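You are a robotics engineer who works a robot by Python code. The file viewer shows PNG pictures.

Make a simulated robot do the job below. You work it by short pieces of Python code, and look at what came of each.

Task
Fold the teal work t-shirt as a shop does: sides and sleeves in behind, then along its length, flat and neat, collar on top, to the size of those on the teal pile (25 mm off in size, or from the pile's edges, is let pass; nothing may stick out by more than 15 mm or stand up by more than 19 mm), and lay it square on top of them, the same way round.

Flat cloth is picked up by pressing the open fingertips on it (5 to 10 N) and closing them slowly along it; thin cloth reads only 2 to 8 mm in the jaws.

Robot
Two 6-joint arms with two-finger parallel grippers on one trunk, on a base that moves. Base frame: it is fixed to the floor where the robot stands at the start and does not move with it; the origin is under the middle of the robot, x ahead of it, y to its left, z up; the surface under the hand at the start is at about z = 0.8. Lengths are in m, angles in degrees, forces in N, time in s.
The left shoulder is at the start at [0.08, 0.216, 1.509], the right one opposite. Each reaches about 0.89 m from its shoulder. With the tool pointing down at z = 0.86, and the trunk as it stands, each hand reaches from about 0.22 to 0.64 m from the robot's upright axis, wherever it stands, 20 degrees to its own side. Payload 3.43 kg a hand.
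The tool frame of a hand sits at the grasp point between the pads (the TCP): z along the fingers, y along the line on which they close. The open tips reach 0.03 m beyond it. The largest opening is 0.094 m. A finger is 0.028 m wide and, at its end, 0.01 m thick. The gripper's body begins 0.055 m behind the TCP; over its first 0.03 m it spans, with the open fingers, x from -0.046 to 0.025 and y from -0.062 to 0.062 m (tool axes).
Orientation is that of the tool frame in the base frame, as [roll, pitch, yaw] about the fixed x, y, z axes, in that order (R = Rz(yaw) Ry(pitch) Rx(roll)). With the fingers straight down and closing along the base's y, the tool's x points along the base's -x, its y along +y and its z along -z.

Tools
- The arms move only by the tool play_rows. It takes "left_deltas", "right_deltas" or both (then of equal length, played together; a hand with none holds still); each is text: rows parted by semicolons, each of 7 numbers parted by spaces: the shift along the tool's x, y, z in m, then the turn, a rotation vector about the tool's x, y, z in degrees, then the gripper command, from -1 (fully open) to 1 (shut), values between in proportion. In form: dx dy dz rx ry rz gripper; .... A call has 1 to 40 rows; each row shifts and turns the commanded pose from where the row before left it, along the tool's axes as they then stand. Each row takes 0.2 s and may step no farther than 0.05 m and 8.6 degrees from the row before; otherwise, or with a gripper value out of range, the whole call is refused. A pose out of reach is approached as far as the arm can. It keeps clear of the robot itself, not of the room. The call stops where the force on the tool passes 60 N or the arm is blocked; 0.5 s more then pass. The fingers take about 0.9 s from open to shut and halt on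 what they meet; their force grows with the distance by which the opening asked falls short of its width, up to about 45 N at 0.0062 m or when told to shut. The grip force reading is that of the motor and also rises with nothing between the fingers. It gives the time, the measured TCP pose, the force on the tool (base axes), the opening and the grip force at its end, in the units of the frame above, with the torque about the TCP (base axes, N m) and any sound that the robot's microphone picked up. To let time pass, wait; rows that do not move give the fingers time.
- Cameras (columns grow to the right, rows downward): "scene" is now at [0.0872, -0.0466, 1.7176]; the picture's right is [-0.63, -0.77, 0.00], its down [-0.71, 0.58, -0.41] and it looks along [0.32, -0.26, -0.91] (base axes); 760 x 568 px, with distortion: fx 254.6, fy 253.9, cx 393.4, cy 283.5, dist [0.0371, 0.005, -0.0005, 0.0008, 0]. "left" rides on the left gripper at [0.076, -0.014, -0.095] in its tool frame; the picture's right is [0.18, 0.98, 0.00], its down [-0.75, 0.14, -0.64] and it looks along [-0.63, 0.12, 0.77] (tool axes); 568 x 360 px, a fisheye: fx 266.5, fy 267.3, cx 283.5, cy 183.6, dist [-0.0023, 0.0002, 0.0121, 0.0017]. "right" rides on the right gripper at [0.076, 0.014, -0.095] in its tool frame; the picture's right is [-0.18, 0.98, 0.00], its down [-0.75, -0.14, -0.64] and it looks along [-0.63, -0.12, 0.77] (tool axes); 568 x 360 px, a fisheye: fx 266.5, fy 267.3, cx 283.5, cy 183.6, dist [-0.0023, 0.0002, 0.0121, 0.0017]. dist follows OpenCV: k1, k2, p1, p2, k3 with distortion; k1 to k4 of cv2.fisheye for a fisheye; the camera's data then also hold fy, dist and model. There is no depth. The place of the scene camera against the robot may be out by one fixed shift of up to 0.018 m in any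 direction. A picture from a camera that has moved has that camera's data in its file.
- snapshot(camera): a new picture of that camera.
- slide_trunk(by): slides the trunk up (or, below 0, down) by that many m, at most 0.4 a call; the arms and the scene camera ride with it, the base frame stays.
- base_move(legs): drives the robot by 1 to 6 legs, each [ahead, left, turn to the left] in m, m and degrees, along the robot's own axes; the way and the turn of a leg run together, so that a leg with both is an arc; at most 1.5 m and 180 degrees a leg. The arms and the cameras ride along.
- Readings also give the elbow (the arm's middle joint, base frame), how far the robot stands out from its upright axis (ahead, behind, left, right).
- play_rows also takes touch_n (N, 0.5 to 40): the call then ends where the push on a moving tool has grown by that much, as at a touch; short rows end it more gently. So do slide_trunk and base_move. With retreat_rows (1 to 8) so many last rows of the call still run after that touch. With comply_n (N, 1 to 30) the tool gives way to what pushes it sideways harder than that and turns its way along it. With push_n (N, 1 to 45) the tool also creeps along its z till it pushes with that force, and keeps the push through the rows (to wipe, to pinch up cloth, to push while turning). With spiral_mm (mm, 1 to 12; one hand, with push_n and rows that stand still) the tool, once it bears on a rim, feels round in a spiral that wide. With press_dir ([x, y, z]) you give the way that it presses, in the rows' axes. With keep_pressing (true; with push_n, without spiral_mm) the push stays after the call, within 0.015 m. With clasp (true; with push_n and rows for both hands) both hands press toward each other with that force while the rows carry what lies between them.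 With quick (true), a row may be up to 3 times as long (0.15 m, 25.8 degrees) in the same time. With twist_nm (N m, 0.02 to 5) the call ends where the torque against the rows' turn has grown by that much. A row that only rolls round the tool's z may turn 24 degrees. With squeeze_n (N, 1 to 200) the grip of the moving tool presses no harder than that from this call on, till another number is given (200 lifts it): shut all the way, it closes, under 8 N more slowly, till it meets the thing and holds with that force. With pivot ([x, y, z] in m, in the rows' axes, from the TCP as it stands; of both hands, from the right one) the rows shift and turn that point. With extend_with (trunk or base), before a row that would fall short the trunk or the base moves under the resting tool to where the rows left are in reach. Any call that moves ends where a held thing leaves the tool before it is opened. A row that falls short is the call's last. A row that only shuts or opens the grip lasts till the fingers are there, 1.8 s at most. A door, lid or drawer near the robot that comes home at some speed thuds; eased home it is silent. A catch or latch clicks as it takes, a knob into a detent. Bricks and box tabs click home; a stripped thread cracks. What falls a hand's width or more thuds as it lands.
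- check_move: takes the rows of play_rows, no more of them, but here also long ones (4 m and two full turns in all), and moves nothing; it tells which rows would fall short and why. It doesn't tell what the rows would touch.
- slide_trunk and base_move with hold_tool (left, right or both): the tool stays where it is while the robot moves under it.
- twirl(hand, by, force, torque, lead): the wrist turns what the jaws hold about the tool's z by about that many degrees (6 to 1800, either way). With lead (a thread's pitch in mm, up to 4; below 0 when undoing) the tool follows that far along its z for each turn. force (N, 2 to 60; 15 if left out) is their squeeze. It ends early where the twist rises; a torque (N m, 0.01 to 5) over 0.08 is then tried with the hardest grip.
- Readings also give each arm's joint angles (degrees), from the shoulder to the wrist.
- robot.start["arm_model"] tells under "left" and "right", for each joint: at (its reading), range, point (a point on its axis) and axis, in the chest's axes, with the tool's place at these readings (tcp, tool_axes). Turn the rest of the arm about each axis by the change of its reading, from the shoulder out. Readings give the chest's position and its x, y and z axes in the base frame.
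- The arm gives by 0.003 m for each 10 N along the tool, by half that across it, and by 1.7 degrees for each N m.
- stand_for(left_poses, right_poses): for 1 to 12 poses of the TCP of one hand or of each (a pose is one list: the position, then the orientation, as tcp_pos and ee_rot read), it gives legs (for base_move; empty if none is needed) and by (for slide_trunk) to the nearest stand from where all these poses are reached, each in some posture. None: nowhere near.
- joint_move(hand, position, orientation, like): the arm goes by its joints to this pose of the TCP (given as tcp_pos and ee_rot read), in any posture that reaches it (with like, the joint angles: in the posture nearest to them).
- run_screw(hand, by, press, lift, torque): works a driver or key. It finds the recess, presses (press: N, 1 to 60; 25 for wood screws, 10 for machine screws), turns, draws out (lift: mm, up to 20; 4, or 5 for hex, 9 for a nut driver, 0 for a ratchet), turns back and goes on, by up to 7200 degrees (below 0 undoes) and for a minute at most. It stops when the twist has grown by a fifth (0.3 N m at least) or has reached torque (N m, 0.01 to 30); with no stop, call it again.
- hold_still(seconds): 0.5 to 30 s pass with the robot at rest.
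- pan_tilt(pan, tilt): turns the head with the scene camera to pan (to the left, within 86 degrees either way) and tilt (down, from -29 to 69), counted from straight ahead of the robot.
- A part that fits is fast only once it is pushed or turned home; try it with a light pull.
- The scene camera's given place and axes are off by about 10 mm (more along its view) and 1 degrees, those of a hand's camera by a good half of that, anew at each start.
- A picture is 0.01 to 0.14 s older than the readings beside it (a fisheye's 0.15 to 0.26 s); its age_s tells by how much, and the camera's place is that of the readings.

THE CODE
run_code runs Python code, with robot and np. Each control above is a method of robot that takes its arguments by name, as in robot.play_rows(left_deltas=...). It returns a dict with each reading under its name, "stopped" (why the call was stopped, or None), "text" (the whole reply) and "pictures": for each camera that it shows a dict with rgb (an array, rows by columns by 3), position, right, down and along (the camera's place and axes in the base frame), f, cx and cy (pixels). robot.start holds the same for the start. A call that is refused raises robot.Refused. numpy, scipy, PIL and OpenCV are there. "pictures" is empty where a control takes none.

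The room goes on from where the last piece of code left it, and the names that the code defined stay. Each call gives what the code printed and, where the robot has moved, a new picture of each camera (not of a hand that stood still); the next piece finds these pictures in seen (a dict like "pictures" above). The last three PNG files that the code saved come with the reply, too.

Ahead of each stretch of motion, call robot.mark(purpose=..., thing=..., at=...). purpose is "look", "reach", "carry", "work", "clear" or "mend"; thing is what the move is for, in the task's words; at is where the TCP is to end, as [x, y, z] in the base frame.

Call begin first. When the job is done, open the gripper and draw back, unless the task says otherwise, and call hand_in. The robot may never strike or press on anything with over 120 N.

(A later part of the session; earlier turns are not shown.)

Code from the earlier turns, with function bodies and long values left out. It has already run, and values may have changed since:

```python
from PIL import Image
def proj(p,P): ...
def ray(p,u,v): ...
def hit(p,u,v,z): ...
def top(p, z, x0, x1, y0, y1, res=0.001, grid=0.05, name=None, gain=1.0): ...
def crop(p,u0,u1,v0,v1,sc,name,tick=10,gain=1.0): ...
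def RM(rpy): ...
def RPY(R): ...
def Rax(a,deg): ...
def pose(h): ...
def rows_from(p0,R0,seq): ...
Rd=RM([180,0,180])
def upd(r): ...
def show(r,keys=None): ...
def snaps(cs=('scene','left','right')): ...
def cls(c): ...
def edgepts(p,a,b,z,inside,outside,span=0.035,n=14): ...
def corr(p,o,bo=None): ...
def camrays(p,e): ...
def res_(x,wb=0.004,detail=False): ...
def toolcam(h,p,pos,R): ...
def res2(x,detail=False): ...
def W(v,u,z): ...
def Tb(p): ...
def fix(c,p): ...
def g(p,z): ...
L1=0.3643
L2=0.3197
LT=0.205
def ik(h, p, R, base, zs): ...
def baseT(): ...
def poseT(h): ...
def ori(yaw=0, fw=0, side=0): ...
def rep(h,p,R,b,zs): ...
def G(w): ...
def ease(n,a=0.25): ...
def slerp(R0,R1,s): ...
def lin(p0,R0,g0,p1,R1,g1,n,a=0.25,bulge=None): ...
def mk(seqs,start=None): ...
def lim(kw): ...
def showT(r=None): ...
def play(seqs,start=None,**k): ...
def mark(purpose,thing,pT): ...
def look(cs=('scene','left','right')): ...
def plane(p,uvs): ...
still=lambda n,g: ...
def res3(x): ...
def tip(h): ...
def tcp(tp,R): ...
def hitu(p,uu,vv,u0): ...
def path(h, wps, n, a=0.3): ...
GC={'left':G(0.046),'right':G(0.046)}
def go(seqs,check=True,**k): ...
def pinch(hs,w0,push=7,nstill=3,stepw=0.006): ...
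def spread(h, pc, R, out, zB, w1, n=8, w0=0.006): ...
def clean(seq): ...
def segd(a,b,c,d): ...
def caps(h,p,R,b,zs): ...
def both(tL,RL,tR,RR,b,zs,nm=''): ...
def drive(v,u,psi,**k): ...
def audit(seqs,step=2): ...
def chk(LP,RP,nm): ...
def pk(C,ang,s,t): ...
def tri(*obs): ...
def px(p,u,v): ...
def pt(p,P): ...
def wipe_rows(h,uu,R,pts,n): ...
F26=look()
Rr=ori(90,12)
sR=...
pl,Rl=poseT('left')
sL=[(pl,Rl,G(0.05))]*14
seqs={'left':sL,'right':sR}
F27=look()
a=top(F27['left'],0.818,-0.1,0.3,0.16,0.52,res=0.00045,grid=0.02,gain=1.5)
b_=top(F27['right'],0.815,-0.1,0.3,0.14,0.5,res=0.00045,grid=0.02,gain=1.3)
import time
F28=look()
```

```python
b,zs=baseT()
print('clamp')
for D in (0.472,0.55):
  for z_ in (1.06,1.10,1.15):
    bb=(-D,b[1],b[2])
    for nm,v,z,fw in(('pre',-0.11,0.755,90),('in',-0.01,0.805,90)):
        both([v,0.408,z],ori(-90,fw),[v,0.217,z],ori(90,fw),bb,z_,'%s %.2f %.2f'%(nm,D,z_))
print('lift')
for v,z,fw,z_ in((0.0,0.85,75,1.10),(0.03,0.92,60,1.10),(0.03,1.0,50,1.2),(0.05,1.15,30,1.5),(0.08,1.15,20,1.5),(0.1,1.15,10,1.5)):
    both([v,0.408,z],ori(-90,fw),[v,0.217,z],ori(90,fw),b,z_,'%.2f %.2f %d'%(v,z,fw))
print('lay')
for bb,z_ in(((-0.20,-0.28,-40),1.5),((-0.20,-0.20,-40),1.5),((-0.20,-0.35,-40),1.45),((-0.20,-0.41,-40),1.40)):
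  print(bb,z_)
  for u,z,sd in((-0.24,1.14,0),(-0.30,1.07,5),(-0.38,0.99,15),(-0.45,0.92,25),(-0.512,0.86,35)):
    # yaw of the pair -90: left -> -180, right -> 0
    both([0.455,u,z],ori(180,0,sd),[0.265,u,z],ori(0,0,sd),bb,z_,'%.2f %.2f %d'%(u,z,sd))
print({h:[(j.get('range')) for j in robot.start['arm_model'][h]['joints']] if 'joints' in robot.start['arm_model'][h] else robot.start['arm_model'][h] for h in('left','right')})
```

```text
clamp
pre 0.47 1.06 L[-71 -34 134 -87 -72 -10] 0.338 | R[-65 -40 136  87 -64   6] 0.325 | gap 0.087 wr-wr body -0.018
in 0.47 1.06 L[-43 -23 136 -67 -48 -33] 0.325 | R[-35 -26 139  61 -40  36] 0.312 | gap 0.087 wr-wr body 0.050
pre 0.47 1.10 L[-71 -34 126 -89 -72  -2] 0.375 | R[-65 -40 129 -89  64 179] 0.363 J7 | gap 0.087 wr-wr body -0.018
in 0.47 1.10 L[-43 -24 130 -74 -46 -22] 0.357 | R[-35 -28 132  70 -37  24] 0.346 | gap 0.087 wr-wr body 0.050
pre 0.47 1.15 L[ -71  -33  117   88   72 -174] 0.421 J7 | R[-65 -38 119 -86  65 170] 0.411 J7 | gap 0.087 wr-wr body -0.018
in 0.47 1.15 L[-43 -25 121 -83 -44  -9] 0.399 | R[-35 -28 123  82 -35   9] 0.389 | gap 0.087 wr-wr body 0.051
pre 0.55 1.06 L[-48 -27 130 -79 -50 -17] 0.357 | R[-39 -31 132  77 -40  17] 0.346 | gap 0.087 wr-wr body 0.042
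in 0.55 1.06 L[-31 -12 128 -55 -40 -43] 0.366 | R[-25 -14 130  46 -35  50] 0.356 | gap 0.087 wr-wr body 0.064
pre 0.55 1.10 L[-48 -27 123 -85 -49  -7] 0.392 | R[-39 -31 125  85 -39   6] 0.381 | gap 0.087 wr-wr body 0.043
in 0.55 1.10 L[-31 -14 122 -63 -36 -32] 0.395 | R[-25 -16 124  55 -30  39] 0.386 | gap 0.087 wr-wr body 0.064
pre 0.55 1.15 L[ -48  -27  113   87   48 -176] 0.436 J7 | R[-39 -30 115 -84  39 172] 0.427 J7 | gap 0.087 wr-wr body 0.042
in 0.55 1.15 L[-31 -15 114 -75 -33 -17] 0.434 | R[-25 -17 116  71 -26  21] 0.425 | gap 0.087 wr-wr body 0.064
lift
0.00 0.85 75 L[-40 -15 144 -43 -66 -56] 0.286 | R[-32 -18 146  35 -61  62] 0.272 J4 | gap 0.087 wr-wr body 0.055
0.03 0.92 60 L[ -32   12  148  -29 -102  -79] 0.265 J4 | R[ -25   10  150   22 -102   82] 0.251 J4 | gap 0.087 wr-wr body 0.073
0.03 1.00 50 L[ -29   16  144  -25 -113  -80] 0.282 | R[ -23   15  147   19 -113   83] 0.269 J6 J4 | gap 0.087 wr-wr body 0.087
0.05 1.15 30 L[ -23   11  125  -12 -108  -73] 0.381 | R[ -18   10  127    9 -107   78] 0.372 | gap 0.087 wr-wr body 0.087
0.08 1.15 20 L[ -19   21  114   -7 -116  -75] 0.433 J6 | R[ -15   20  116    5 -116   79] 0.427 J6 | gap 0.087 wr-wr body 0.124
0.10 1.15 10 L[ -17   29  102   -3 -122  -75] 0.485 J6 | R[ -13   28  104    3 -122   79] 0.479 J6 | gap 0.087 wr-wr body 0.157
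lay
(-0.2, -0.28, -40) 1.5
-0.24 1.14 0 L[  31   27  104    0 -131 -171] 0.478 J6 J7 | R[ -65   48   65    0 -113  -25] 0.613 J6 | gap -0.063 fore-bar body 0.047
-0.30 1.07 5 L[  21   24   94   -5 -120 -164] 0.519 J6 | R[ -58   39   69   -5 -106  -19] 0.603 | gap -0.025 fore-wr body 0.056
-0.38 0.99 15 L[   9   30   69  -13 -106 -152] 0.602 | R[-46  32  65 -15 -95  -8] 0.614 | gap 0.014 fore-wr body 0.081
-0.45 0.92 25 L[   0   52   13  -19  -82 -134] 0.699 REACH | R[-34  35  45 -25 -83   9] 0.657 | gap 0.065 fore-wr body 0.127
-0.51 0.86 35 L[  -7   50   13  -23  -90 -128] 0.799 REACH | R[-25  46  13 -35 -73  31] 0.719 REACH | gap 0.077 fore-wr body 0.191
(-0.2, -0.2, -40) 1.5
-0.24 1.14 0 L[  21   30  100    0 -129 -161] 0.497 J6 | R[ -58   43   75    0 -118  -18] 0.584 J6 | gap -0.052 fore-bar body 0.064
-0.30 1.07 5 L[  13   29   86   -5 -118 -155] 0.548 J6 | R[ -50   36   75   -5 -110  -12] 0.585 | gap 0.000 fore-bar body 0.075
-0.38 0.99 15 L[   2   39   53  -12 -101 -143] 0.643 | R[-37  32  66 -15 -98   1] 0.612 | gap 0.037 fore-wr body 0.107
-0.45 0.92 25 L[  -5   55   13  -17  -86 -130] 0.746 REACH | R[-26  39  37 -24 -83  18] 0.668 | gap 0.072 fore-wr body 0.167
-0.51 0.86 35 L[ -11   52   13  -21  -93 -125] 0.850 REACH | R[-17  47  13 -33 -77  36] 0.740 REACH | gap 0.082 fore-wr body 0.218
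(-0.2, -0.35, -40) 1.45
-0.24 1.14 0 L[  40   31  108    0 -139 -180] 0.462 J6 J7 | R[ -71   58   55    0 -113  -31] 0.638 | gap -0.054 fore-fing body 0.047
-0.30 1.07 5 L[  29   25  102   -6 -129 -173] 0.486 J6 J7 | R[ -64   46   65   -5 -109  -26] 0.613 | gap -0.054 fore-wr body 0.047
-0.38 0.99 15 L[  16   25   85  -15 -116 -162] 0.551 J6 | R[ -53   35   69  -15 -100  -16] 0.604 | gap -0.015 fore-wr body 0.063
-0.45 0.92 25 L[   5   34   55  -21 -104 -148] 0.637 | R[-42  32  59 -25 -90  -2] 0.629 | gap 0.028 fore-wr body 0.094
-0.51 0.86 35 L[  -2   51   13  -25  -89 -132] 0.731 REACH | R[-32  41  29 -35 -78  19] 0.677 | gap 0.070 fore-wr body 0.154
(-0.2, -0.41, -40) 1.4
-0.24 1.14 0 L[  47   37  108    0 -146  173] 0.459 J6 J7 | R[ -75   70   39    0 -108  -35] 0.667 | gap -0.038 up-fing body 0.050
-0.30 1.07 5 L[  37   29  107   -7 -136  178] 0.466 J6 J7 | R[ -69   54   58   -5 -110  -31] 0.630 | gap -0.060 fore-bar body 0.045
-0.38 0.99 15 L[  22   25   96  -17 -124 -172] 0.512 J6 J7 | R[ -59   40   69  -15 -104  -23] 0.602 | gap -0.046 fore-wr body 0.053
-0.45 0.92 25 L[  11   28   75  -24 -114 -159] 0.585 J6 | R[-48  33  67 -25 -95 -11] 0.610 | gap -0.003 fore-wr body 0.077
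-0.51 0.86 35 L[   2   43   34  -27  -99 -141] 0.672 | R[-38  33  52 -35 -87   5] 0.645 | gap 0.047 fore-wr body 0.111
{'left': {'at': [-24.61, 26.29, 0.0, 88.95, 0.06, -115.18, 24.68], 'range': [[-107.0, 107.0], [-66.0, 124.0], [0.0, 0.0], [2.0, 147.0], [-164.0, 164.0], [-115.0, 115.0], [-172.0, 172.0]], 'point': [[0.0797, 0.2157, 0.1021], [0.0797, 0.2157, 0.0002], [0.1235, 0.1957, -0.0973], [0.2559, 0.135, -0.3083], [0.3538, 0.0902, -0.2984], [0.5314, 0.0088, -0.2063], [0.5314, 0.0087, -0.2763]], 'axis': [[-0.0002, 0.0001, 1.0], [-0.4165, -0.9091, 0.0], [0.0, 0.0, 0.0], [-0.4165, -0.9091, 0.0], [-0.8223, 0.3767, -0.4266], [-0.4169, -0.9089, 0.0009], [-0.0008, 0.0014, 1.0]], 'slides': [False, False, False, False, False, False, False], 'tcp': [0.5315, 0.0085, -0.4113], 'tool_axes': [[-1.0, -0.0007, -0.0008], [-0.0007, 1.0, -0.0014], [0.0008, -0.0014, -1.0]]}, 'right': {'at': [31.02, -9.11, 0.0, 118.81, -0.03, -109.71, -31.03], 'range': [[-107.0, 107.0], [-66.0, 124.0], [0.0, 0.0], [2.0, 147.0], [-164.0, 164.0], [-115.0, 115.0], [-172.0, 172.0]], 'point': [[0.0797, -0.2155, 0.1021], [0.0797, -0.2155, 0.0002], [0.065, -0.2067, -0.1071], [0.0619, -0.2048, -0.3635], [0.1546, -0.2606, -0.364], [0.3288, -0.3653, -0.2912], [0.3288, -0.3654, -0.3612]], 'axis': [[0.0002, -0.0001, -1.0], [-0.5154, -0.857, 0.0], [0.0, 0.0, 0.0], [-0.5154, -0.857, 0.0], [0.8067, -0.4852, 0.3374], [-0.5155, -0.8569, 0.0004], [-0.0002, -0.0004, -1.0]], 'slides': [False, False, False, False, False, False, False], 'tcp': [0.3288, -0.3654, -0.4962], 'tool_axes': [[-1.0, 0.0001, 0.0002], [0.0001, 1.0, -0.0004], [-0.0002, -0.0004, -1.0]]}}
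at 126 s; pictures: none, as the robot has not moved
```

```python
def marg(tL,RL,tR,RR,b,zs,det=False):
    kL,cL=caps('left',tcp(tL,RL),RL,b,zs);kR,cR=caps('right',tcp(tR,RR),RR,b,zs)
    m={}
    for n,k in(('L',kL),('R',kR)):
        q=k['q']
        m[n+'reach']=(0.680-k['d'])/0.004; m[n+'J6']=114-abs(q[4]); m[n+'J4']=146-q[2]; m[n+'J2']=q[1]+65; m[n+'J7']=171-abs(q[5]); m[n+'J1']=q[0]+55; m[n+'sing']=abs(q[4])-20
    if min(m.values())<-8 and not det: return min(m.values())
    m['gap']=min(segd(*cL[i][:2],*cR[j][:2])-cL[i][2]-cR[j][2] for i in cL for j in cR)/0.004-2
    if det: return sorted([(round(float(x),1),n) for n,x in m.items()])[:3]
    return min(m.values())
def layR(h,ip,sd):
    # ip: lean in the cloth's plane (fingers toward +v), sd: lean toward +u
    return Rax([1,0,0],sd)@Rax([0,1,0],-ip)@Rax([0,0,1],180 if h=='left' else 0)@Rd
from scipy.optimize import minimize
steps=((-0.24,1.125,(-15,15)),(-0.31,1.075,(-10,25)),(-0.39,0.995,(0,35)),(-0.455,0.925,(15,45)),(-0.512,0.862,(35,55)))
for ip in (0,15,25,35):
    print('ip',ip)
    for u,z,(s0,s1) in steps:
        best=None
        for psi in(-20,-30,-40,-50):
            for du in(0.05,0.12,0.2,0.28,0.36):
                for z_ in(1.3,1.37,1.44,1.505):
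                    for sd in(s0,(s0+s1)/2):
                        bb=(-0.20,u+du,psi)
                        m=marg([0.455,u,z],layR('left',ip,sd),[0.265,u,z],layR('right',ip,sd),bb,z_)
                        if best is None or m>best[0]: best=(m,bb,z_,sd)
        m,bb,z_,sd=best
        print(' ',u,z,np.round(bb,2),z_,sd,marg([0.455,u,z],layR('left',ip,sd),[0.265,u,z],layR('right',ip,sd),bb,z_,True))
```

```text
ip 0
  -0.24 1.125 [ -0.2    0.12 -50.  ] 1.505 -15 [(5.8, 'RJ6'), (10.3, 'gap'), (11.2, 'LJ6')]
  -0.31 1.075 [ -0.2    0.05 -50.  ] 1.505 -10 [(10.4, 'gap'), (12.1, 'RJ6'), (14.0, 'Lreach')]
  -0.39 0.995 [ -0.2   -0.11 -50.  ] 1.505 0 [(8.3, 'gap'), (8.5, 'Rreach'), (12.7, 'Lreach')]
  -0.455 0.925 [ -0.2   -0.26 -50.  ] 1.44 15 [(6.6, 'gap'), (7.6, 'Rreach'), (10.0, 'LJ6')]
  -0.512 0.862 [ -0.2   -0.46 -40.  ] 1.37 45.0 [(5.5, 'Lreach'), (5.6, 'LJ6'), (6.1, 'gap')]
ip 15
  -0.24 1.125 [ -0.2    0.12 -50.  ] 1.505 -15 [(11.0, 'gap'), (13.4, 'RJ6'), (16.1, 'RJ1')]
  -0.31 1.075 [ -0.2    0.05 -40.  ] 1.505 -10 [(12.5, 'gap'), (14.5, 'Lreach'), (15.3, 'RJ6')]
  -0.39 0.995 [-2.e-01 -3.e-02 -5.e+01] 1.44 0 [(12.0, 'gap'), (15.5, 'Lreach'), (20.0, 'RJ6')]
  -0.455 0.925 [ -0.2   -0.18 -50.  ] 1.44 15 [(11.2, 'Lreach'), (11.2, 'gap'), (16.9, 'Rreach')]
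  -0.512 0.862 [ -0.2   -0.31 -50.  ] 1.37 35 [(7.2, 'gap'), (9.4, 'Lreach'), (12.3, 'LJ6')]
ip 25
  -0.24 1.125 [ -0.2    0.12 -30.  ] 1.505 -15 [(12.1, 'gap'), (14.5, 'RJ6'), (16.3, 'Lreach')]
  -0.31 1.075 [ -0.2    0.05 -40.  ] 1.505 -10 [(12.1, 'gap'), (18.7, 'Lreach'), (24.0, 'RJ6')]
  -0.39 0.995 [-2.e-01 -3.e-02 -5.e+01] 1.505 0 [(12.9, 'Lreach'), (13.0, 'gap'), (23.4, 'Rreach')]
  -0.455 0.925 [ -0.2   -0.26 -40.  ] 1.505 15 [(10.8, 'gap'), (11.3, 'Lreach'), (20.0, 'RJ1')]
  -0.512 0.862 [ -0.2   -0.39 -40.  ] 1.44 35 [(8.7, 'Lreach'), (9.0, 'gap'), (18.3, 'RJ1')]
ip 35
  -0.24 1.125 [ -0.2    0.12 -30.  ] 1.505 -15 [(10.0, 'gap'), (19.1, 'Lreach'), (25.5, 'RJ6')]
  -0.31 1.075 [ -0.2    0.05 -30.  ] 1.505 -10 [(11.3, 'gap'), (11.9, 'Lreach'), (31.0, 'LJ1')]
  -0.39 0.995 [-2.e-01 -3.e-02 -5.e+01] 1.505 0 [(11.2, 'gap'), (15.0, 'Lreach'), (24.9, 'RJ1')]
  -0.455 0.925 [ -0.2   -0.26 -40.  ] 1.505 15 [(9.3, 'gap'), (13.8, 'Lreach'), (19.7, 'RJ1')]
  -0.512 0.862 [ -0.2   -0.46 -40.  ] 1.505 35 [(7.2, 'RJ1'), (8.7, 'gap'), (9.2, 'Lreach')]
at 126 s; pictures: none, as the robot has not moved
```

```python
IP=20.0; HW=0.095
def pairR(h,psi,fw,ip=None):
    ip=IP if ip is None else ip
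    return Rax([0,0,1],psi)@Rax([0,1,0],-fw)@Rax([1,0,0],ip)@Rax([0,0,1],-90 if h=='left' else 90)@Rd
def pair(c,psi,fw,hw=None):
    hw=HW if hw is None else hw
    d=Rax([0,0,1],psi)@np.array([0,hw,0]); c=np.array(c,float)
    return c+d,pairR('left',psi,fw),c-d,pairR('right',psi,fw)
print('clamp')
for D,ub,z_ in((0.56,0.22,1.08),(0.58,0.22,1.08),(0.60,0.22,1.10),(0.58,0.18,1.10),(0.60,0.18,1.13)):
    for nm,c in(('pre',(-0.11,0.323-0.036,0.755)),('in',(-0.012,0.323,0.806))):
        both(*pair(c,0,90),(-D,ub,-0.5),z_,'%s %.2f %.2f %.2f'%(nm,D,ub,z_))
print('stand1')
lay=[(-0.20,1.15,10),(-0.24,1.125,10),(-0.31,1.075,0),(-0.35,1.035,-6),(-0.39,0.995,-12),(-0.42,0.962,-18),(-0.455,0.925,-28),(-0.512,0.862,-45)]
for bb,z_ in(((-0.22,0.04,-40),1.505),((-0.21,-0.02,-40),1.505),((-0.21,-0.02,-45),1.48)):
    print(bb,z_)
    for u,z,fw in lay[:6]: print('  ',u,z,fw,marg(*pair((0.36,u,z),-90,fw),bb,z_,True))
print('stand2')
for bb,z_ in(((-0.205,-0.28,-40),1.44),((-0.205,-0.34,-40),1.44),((-0.205,-0.34,-40),1.38),((-0.205,-0.40,-40),1.44),((-0.205,-0.32,-45),1.40)):
    print(bb,z_)
    for u,z,fw in lay[3:]: print('  ',u,z,fw,marg(*pair((0.36,u,z),-90,fw),bb,z_,True))
```

```text
clamp
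pre 0.56 0.22 1.08 L[-42 -25 125 -85 -63 -11] 0.381 | R[-36 -27 126  60 -18  31] 0.374 | gap 0.080 wr-wr body 0.053
in 0.56 0.22 1.08 L[-21 -13 125 -67 -46 -32] 0.381 | R[-30  -9 122  24 -25  68] 0.397 | gap 0.080 wr-wr body 0.064
pre 0.58 0.22 1.08 L[-38 -23 123 -83 -59 -13] 0.389 | R[-33 -25 125  51 -16  41] 0.383 | gap 0.080 wr-wr body 0.057
in 0.58 0.22 1.08 L[-20 -10 123 -65 -45 -33] 0.394 | R[-29  -6 119  20 -24  72] 0.410 | gap 0.080 wr-wr body 0.066
pre 0.60 0.22 1.10 L[-35 -20 118 -84 -56 -10] 0.415 | R[-30 -22 119  51 -12  39] 0.409 | gap 0.080 wr-wr body 0.061
in 0.60 0.22 1.10 L[-18  -7 117 -68 -43 -29] 0.421 | R[-27  -4 113  19 -20  72] 0.437 | gap 0.080 wr-wr body 0.067
pre 0.58 0.18 1.10 L[-29 -26 122 -85 -49  -8] 0.395 | R[-41 -21 119  70 -22  21] 0.413 | gap 0.080 wr-wr body 0.053
in 0.58 0.18 1.10 L[-12 -12 121 -63 -37 -33] 0.400 | R[-35  -4 113  38 -24  55] 0.439 | gap 0.080 wr-wr body 0.061
pre 0.60 0.18 1.13 L[-26 -23 115 -88 -46  -2] 0.430 | R[-38 -18 111  80 -18  11] 0.446 | gap 0.080 wr-wr body 0.057
in 0.60 0.18 1.13 L[-11 -10 114 -69 -34 -25] 0.436 | R[-33  -2 106  43 -18  49] 0.472 | gap 0.080 wr-wr body 0.062
stand1
(-0.22, 0.04, -40) 1.505
   -0.2 1.15 10 [(1.8, 'gap'), (7.1, 'RJ6'), (11.1, 'LJ6')]
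   -0.24 1.125 10 [(6.6, 'gap'), (11.5, 'RJ6'), (17.4, 'LJ6')]
   -0.31 1.075 0 [(8.9, 'Lreach'), (12.0, 'gap'), (18.9, 'RJ6')]
   -0.35 1.035 -6 [(-6.1, 'Lreach'), (16.7, 'gap'), (24.9, 'RJ6')]
   -0.39 0.995 -12 [(-22.1, 'Lreach'), (14.6, 'Rreach'), (17.5, 'gap')]
   -0.42 0.962 -18 [(-36.0, 'Lreach'), (4.1, 'Rreach'), (17.9, 'gap')]
(-0.21, -0.02, -40) 1.505
   -0.2 1.15 10 [(-2.9, 'gap'), (5.5, 'RJ6'), (6.0, 'RJ1')]
   -0.24 1.125 10 [(2.1, 'gap'), (9.6, 'RJ6'), (10.8, 'RJ1')]
   -0.31 1.075 0 [(9.1, 'gap'), (17.2, 'RJ6'), (20.5, 'LJ6')]
   -0.35 1.035 -6 [(6.3, 'Lreach'), (12.9, 'gap'), (23.2, 'RJ6')]
   -0.39 0.995 -12 [(-9.5, 'Lreach'), (17.3, 'gap'), (22.3, 'Rreach')]
   -0.42 0.962 -18 [(-23.3, 'Lreach'), (12.4, 'Rreach'), (17.6, 'gap')]
(-0.21, -0.02, -45) 1.48
   -0.2 1.15 10 [(-5.7, 'gap'), (1.5, 'LJ6'), (2.2, 'RJ1')]
   -0.24 1.125 10 [(-1.2, 'gap'), (6.8, 'RJ1'), (7.3, 'LJ6')]
   -0.31 1.075 0 [(5.7, 'gap'), (14.6, 'LJ6'), (15.1, 'RJ6')]
   -0.35 1.035 -6 [(11.0, 'gap'), (13.1, 'Lreach'), (21.1, 'RJ6')]
   -0.39 0.995 -12 [(-2.4, 'Lreach'), (16.9, 'gap'), (20.8, 'Rreach')]
   -0.42 0.962 -18 [(-16.2, 'Lreach'), (11.3, 'Rreach'), (17.4, 'gap')]
stand2
(-0.205, -0.28, -40) 1.44
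   -0.35 1.035 -6 [(-9.9, 'gap'), (0.2, 'RJ1'), (5.8, 'LJ6')]
   -0.39 0.995 -12 [(-4.3, 'gap'), (7.6, 'RJ1'), (10.8, 'LJ6')]
   -0.42 0.962 -18 [(0.6, 'gap'), (14.0, 'RJ1'), (14.6, 'LJ6')]
   -0.455 0.925 -28 [(7.3, 'gap'), (11.7, 'Lreach'), (19.4, 'LJ6')]
   -0.512 0.862 -45 [(-19.5, 'Lreach'), (6.9, 'Rreach'), (15.9, 'gap')]
(-0.205, -0.34, -40) 1.44
   -0.35 1.035 -6 [(-11.7, 'gap'), (-6.4, 'RJ1'), (5.0, 'LJ7')]
   -0.39 0.995 -12 [(-7.0, 'gap'), (0.5, 'RJ1'), (10.7, 'LJ6')]
   -0.42 0.962 -18 [(-2.7, 'gap'), (6.7, 'RJ1'), (14.2, 'LJ6')]
   -0.455 0.925 -28 [(3.0, 'gap'), (15.3, 'RJ1'), (17.5, 'LJ6')]
   -0.512 0.862 -45 [(-9.9, 'Lreach'), (10.2, 'Rreach'), (15.6, 'gap')]
(-0.205, -0.34, -40) 1.38
   -0.35 1.035 -6 [(-17.2, 'gap'), (-6.4, 'RJ1'), (-4.2, 'LJ6')]
   -0.39 0.995 -12 [(-14.1, 'gap'), (0.5, 'RJ1'), (1.4, 'LJ6')]
   -0.42 0.962 -18 [(-10.0, 'gap'), (5.4, 'LJ6'), (6.7, 'RJ1')]
   -0.455 0.925 -28 [(-4.7, 'gap'), (9.0, 'LJ6'), (15.3, 'RJ1')]
   -0.512 0.862 -45 [(-1.5, 'Lreach'), (14.4, 'gap'), (19.7, 'Rreach')]
(-0.205, -0.4, -40) 1.44
   -0.35 1.035 -6 [(-15.6, 'gap'), (-12.5, 'RJ1'), (-2.0, 'LJ7')]
   -0.39 0.995 -12 [(-10.5, 'gap'), (-6.1, 'RJ1'), (3.9, 'LJ7')]
   -0.42 0.962 -18 [(-5.8, 'gap'), (-0.3, 'RJ1'), (9.4, 'LJ7')]
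   -0.455 0.925 -28 [(-0.3, 'gap'), (8.0, 'RJ1'), (17.0, 'LJ7')]
   -0.512 0.862 -45 [(-1.1, 'Lreach'), (12.1, 'Rreach'), (15.4, 'gap')]
(-0.205, -0.32, -45) 1.4
   -0.35 1.035 -6 [(-16.2, 'gap'), (-7.8, 'RJ1'), (-1.7, 'LJ6')]
   -0.39 0.995 -12 [(-12.1, 'gap'), (-0.8, 'RJ1'), (3.8, 'LJ6')]
   -0.42 0.962 -18 [(-7.8, 'gap'), (5.2, 'RJ1'), (7.5, 'LJ6')]
   -0.455 0.925 -28 [(-2.5, 'gap'), (10.8, 'LJ6'), (13.5, 'RJ1')]
   -0.512 0.862 -45 [(-3.3, 'Lreach'), (11.7, 'Rreach'), (15.0, 'gap')]
at 126 s; pictures: none, as the robot has not moved
```

```python
def laypt(s):  # s: tip u
    us=[-0.512,-0.455,-0.42,-0.39,-0.35,-0.31,-0.24]; zz=[0.862,0.925,0.962,0.995,1.035,1.075,1.125]
    return np.interp(s,us,zz)
def mq(u,fw,bb,z_): return marg(*pair((0.36,u,laypt(u)),-90,fw),bb,z_)
def cost(x,fwend,det=False):
    u1,p1,z1,u2,p2,z2,us,f0,fs=x
    z1=min(z1,1.505);z2=min(z2,1.505);f0=np.clip(f0,-5,20);fs=np.clip(fs,-35,5);p1=np.clip(p1,-55,-10);p2=np.clip(p2,-50,-10)
    b1=(-0.21,u1,p1);b2=(-0.205,u2,p2)
    ms=[mq(-0.24,f0,b1,z1),mq(us,fs,b1,z1),mq(us,fs,b2,z2),mq(-0.512,fwend,b2,z2)]
    if det: return np.round([u1,p1,z1,u2,p2,z2,us,f0,fs],3),np.round(ms,1)
    return -min(ms)
rng=np.random.default_rng(0)
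t0=time.time()
for IP,HW,fe in((20,0.1,-35),(20,0.1,-45),(30,0.1,-35),(30,0.1,-45)):
    x=np.array([-0.03,-40,1.5,-0.28,-40,1.45,-0.39,10,-12]); sg=np.array([0.03,4,0.03,0.03,4,0.03,0.015,4,4]); c=cost(x,fe)
    for it in range(450):
        y=x+sg*rng.normal(size=9)*(rng.random(9)<0.5)*(1 if it<250 else 0.4); cy=cost(y,fe)
        if cy<c: x,c=y,cy
    print(IP,HW,fe,cost(x,fe,True),round(time.time()-t0))
IP=20.0;HW=0.1
```

```text
20 0.1 -35 (array([ -0.072, -47.37 ,   1.505,  -0.326, -50.   ,   1.478,  -0.402,
        14.286, -18.277]), array([-2.8, -2.7, -2.4, -2.7])) 2
20 0.1 -45 (array([ -0.069, -36.599,   1.422,  -0.329, -48.171,   1.424,  -0.423,
        20.   ,  -6.117]), array([-3.1, -1.4, -3.5, -3.4])) 3
30 0.1 -35 (array([-3.1000e-02, -4.3261e+01,  1.5050e+00, -3.0800e-01, -4.1912e+01,
        1.4390e+00, -4.1000e-01,  7.4260e+00, -6.6900e-01]), array([-1.2,  0. , -1.2, -1.4])) 5
30 0.1 -45 (array([ -0.131, -30.961,   1.505,  -0.349, -41.258,   1.43 ,  -0.43 ,
        20.   ,  -3.944]), array([-1.6, -1.6, -1.8, -1.8])) 7
at 126 s; pictures: none, as the robot has not moved
```

```python
IP=20.0;HW=0.097
b,zs=baseT()
B0=(-0.58,0.18,-0.5);Z0=1.07
cpre=np.array([-0.115,0.287,0.755]); off=np.array([b[0]-B0[0],b[1]-B0[1],zs-Z0])
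tL,RL,tR,RR=pair(cpre+off,0,90)
seqA={}
for h,t_,R_ in(('left',tL,RL),('right',tR,RR)):
    p,R=poseT(h); t0_=tip(h)
    mid=(t0_+t_)/2+np.array([0.03,-0.01,0.0])
    seqA[h]=clean(path(h,[(t0_+[0,0,0.03],R,GC[h]),(mid,slerp(R,R_,0.55),(GC[h]-1)/2),(t_,R_,-1)],18,0.25))
audit(seqA,2)
print(robot.check_move(**mk(seqA))['text'][:600])
```

```text
row 18     L[-29 -27 128 -81 -50 -14] 0.366 | R[-42 -21 124  60 -25  33] 0.385 | gap 0.083 wr-wr body 0.053
row 16     L[-28 -24 127 -74 -51 -20] 0.371 | R[-39 -20 124  48 -25  43] 0.388 | gap 0.082 wr-wr body 0.058
row 14     L[-27 -17 124 -59 -54 -34] 0.387 | R[-31 -16 122  24 -30  65] 0.398 | gap 0.080 wr-wr body 0.064
row 12     L[-24  -8 118 -44 -61 -46] 0.413 | R[-25  -9 118   9 -39  79] 0.417 | gap 0.079 wr-wr body 0.067
row 10     L[-22   0 111 -33 -69 -54] 0.447 | R[-20  -2 112   2 -49  86] 0.444 | gap 0.078 wr-wr body 0.069
row 8      L[-20  11 101 -23 -78 -61] 0.489 | R[-16   6 104  -1 -60  88] 0.480 | gap 0.078 wr-bar body 0.085
row 6      L[-17  23  86 -13 -87 -65] 0.549 | R[-13  18  90  -1 -73  90] 0.535 | gap 0.076 wr-wr body 0.128
row 4      L[-15  36  63  -5 -90 -68] 0.619 | R[-11  31  69  -1 -80  90] 0.602 | gap 0.075 wr-wr body 0.181
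row 2      L[-13  46  39   0 -85 -70] 0.666 | R[-11  40  50   0 -78  89] 0.647 | gap 0.074 wr-wr body 0.213
every row is in reach
at 126 s; pictures: scene
```

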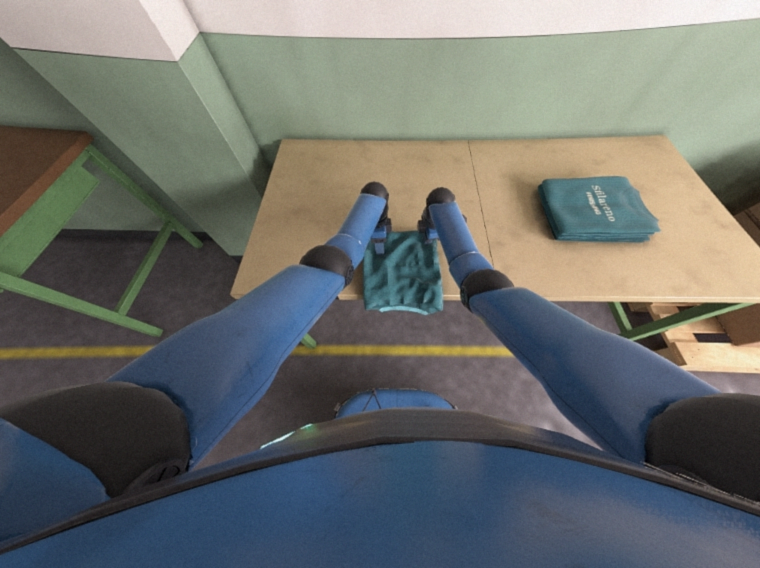

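```python
mark('reach','overhanging collar end of the teal t-shirt',cpre+[-0.03,0,0])
r=go(seqA)
F29=look()
if r is not None and not r['stopped']:
    r=drive(*B0)
    F30=look()
    print(baseT(),tip('left'),tip('right'))
    if not r['stopped']:
        dz=cpre[2]-(tip('left')[2]+tip('right')[2])/2
        print('dz',dz)
        if max(tip('left')[0],tip('right')[0])<-0.09:
            r=upd(robot.slide_trunk(by=float(dz))); showT(r)
F31=look()
print(baseT(),tip('left'),tip('right'))
crop(F31['scene'],250,450,180,340,7,'s.png',gain=1.4)
Image.fromarray(np.hstack([F31['left']['rgb'],F31['right']['rgb']])).resize((1704,540),Image.BICUBIC).save('h.png')
top(F29['scene'],0.815,-0.12,0.32,0.1,0.55,res=0.0005,name='t.png',gain=1.4)
```

```text
left_deltas 18 max step 0.026 m 7.6 deg
right_deltas 18 max step 0.025 m 7.3 deg
stopped: None  t= 129.6
left T [-0.0359  0.5246  1.0368] z-axis [ 0.94   0.34  -0.003] F [-0.6  0.  -1.9] w 0.0938 gf 0.0 q [-29.3, -27.4, 0.0, 128.2, -80.7, -50.6, -14.7]
right T [-0.0359  0.3308  1.0359] z-axis [0.939 0.344 0.005] F [-2.3 -3.  -2.3] w 0.0927 gf 0.0 q [-41.9, -21.6, 0.0, 124.1, -61.7, -24.3, -30.6]
base [-0.471  0.332 -0.497] 1.3527
stopped: None  t= 131.6
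left T [-0.1411  0.3764  1.0353] z-axis [ 0.939  0.344 -0.002] F [-1.9 -1.1  0.5] w 0.0938 gf 0.1 q [-29.1, -27.2, 0.0, 127.9, -81.0, -50.3, -14.0]
right T [-0.1414  0.1824  1.0351] z-axis [0.938 0.347 0.003] F [-3.6 -2.  -1.8] w 0.0927 gf 0.0 q [-41.8, -21.5, 0.0, 124.0, -61.5, -24.3, -30.7]
base [-0.576  0.183 -0.312] 1.3527
((np.float64(-0.5762628380226051), np.float64(0.1825377810595183), np.float64(-0.3118401722620936)), np.float64(1.3527)) [-0.11293349  0.38673675  1.03524764] [-0.11323483  0.19278281  1.03520472]
dz -0.2802261797659914
stopped: None  t= 135.6
left T [-0.1426  0.3747  0.7565] z-axis [0.939 0.344 0.002] F [-3.8  0.5  1.4] w 0.0938 gf 0.0 q [-29.0, -27.3, 0.0, 128.0, -81.0, -50.3, -14.0]
right T [-0.1428  0.1803  0.7562] z-axis [0.938 0.347 0.005] F [-2.4 -2.1 -2.8] w 0.0927 gf 0.0 q [-41.8, -21.5, 0.0, 124.1, -61.4, -24.3, -30.9]
base [-0.578  0.18  -0.312] 1.0726
((np.float64(-0.5781186166031451), np.float64(0.17994431121006765), np.float64(-0.3118401722620936)), np.float64(1.0726)) [-0.11446922  0.38497841  0.75655236] [-0.11464197  0.19073558  0.75635708]
at 136 s; pictures: scene, right, left, s.png, h.png, t.png
```

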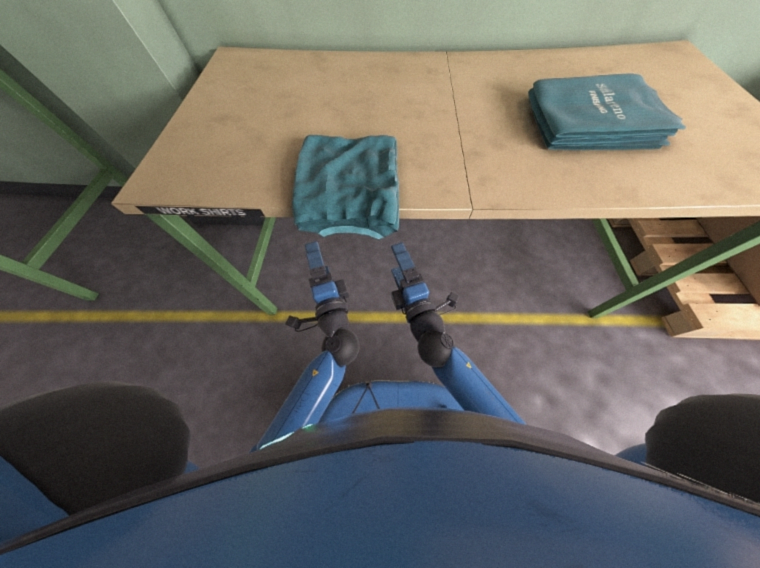

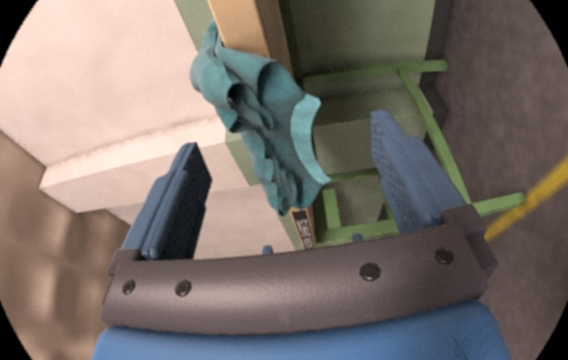

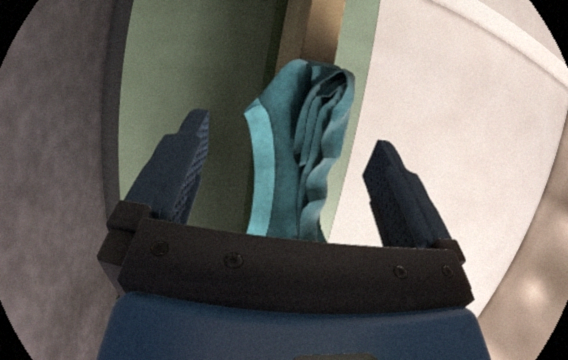

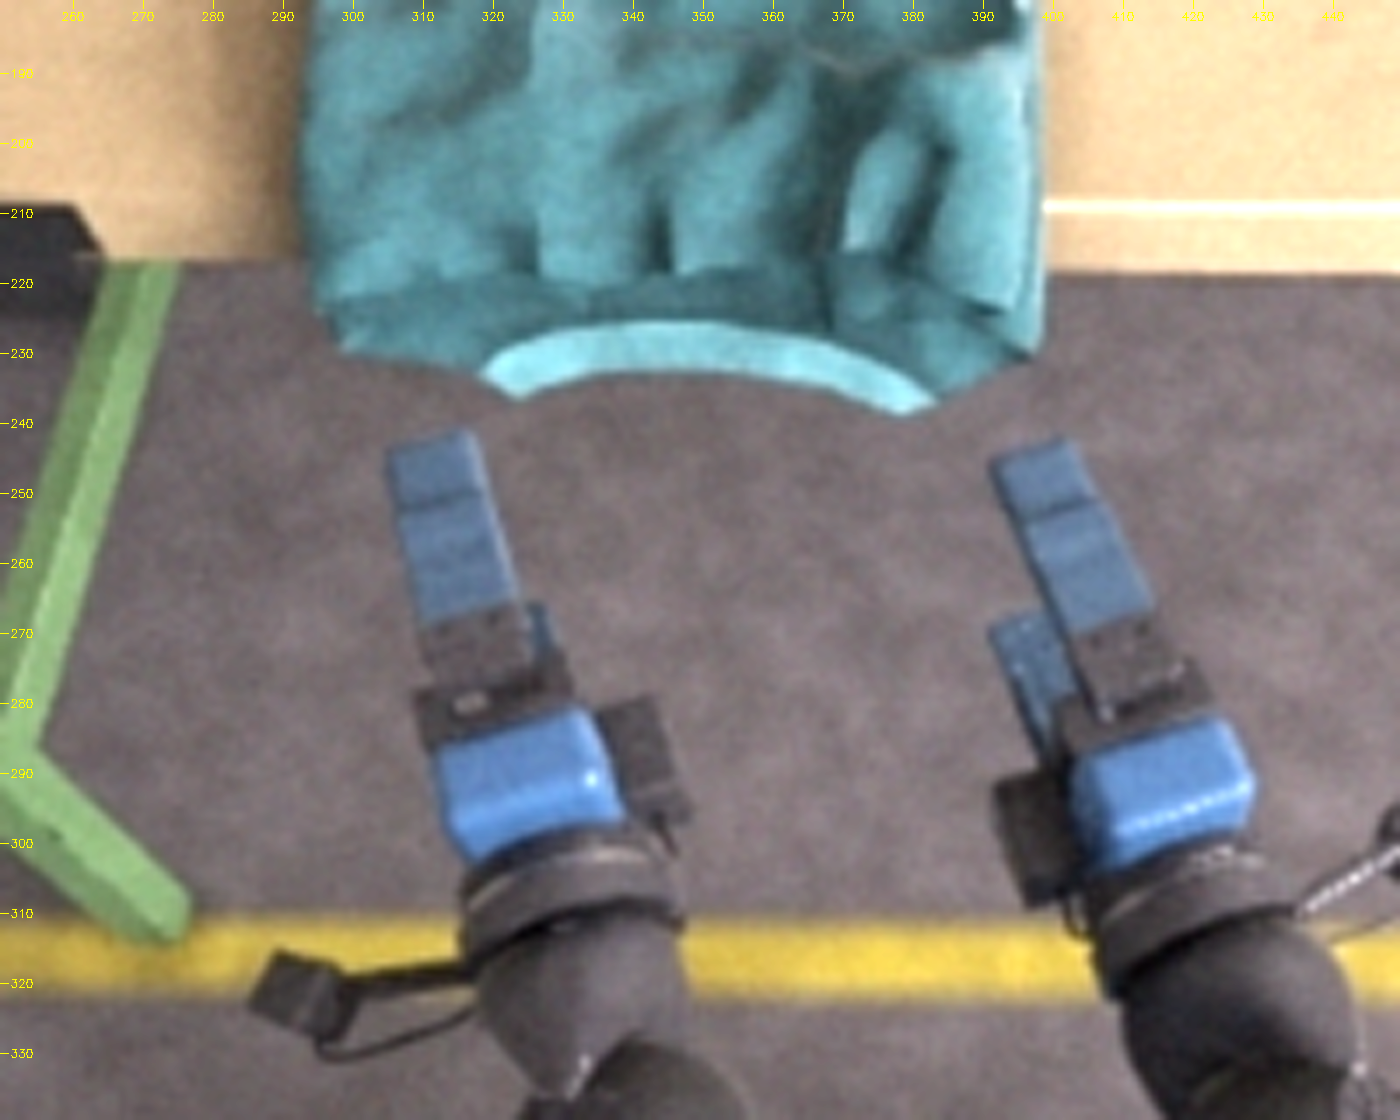

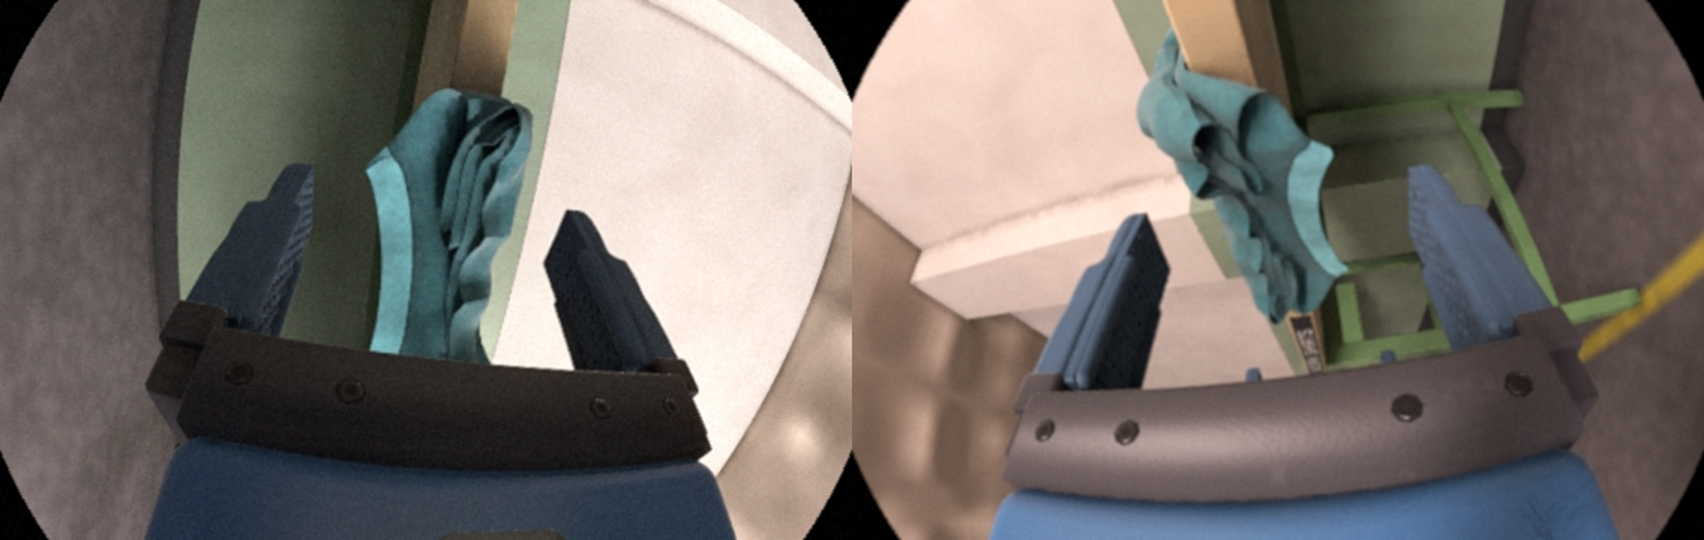

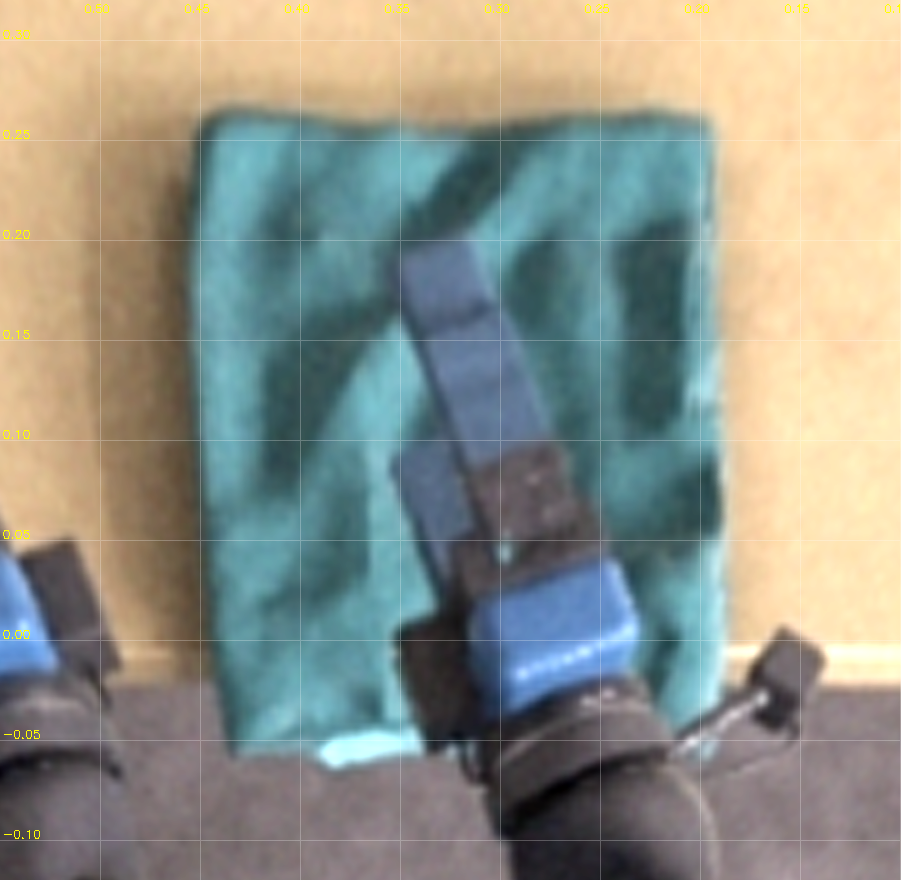

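```python
crop(F31['left'],225,375,40,250,6,'l.png',gain=1.7)
crop(F31['right'],175,345,10,230,6,'r.png',gain=1.4)
crop(F31['scene'],280,420,120,250,9,'s.png',gain=1.5)
for c in F31: print(c,F31[c]['position'].round(3))
```

```text
scene [-0.466  0.19   1.278]
left [-0.259  0.413  0.736]
right [-0.203  0.08   0.743]
at 136 s; pictures: l.png, r.png, s.png
```

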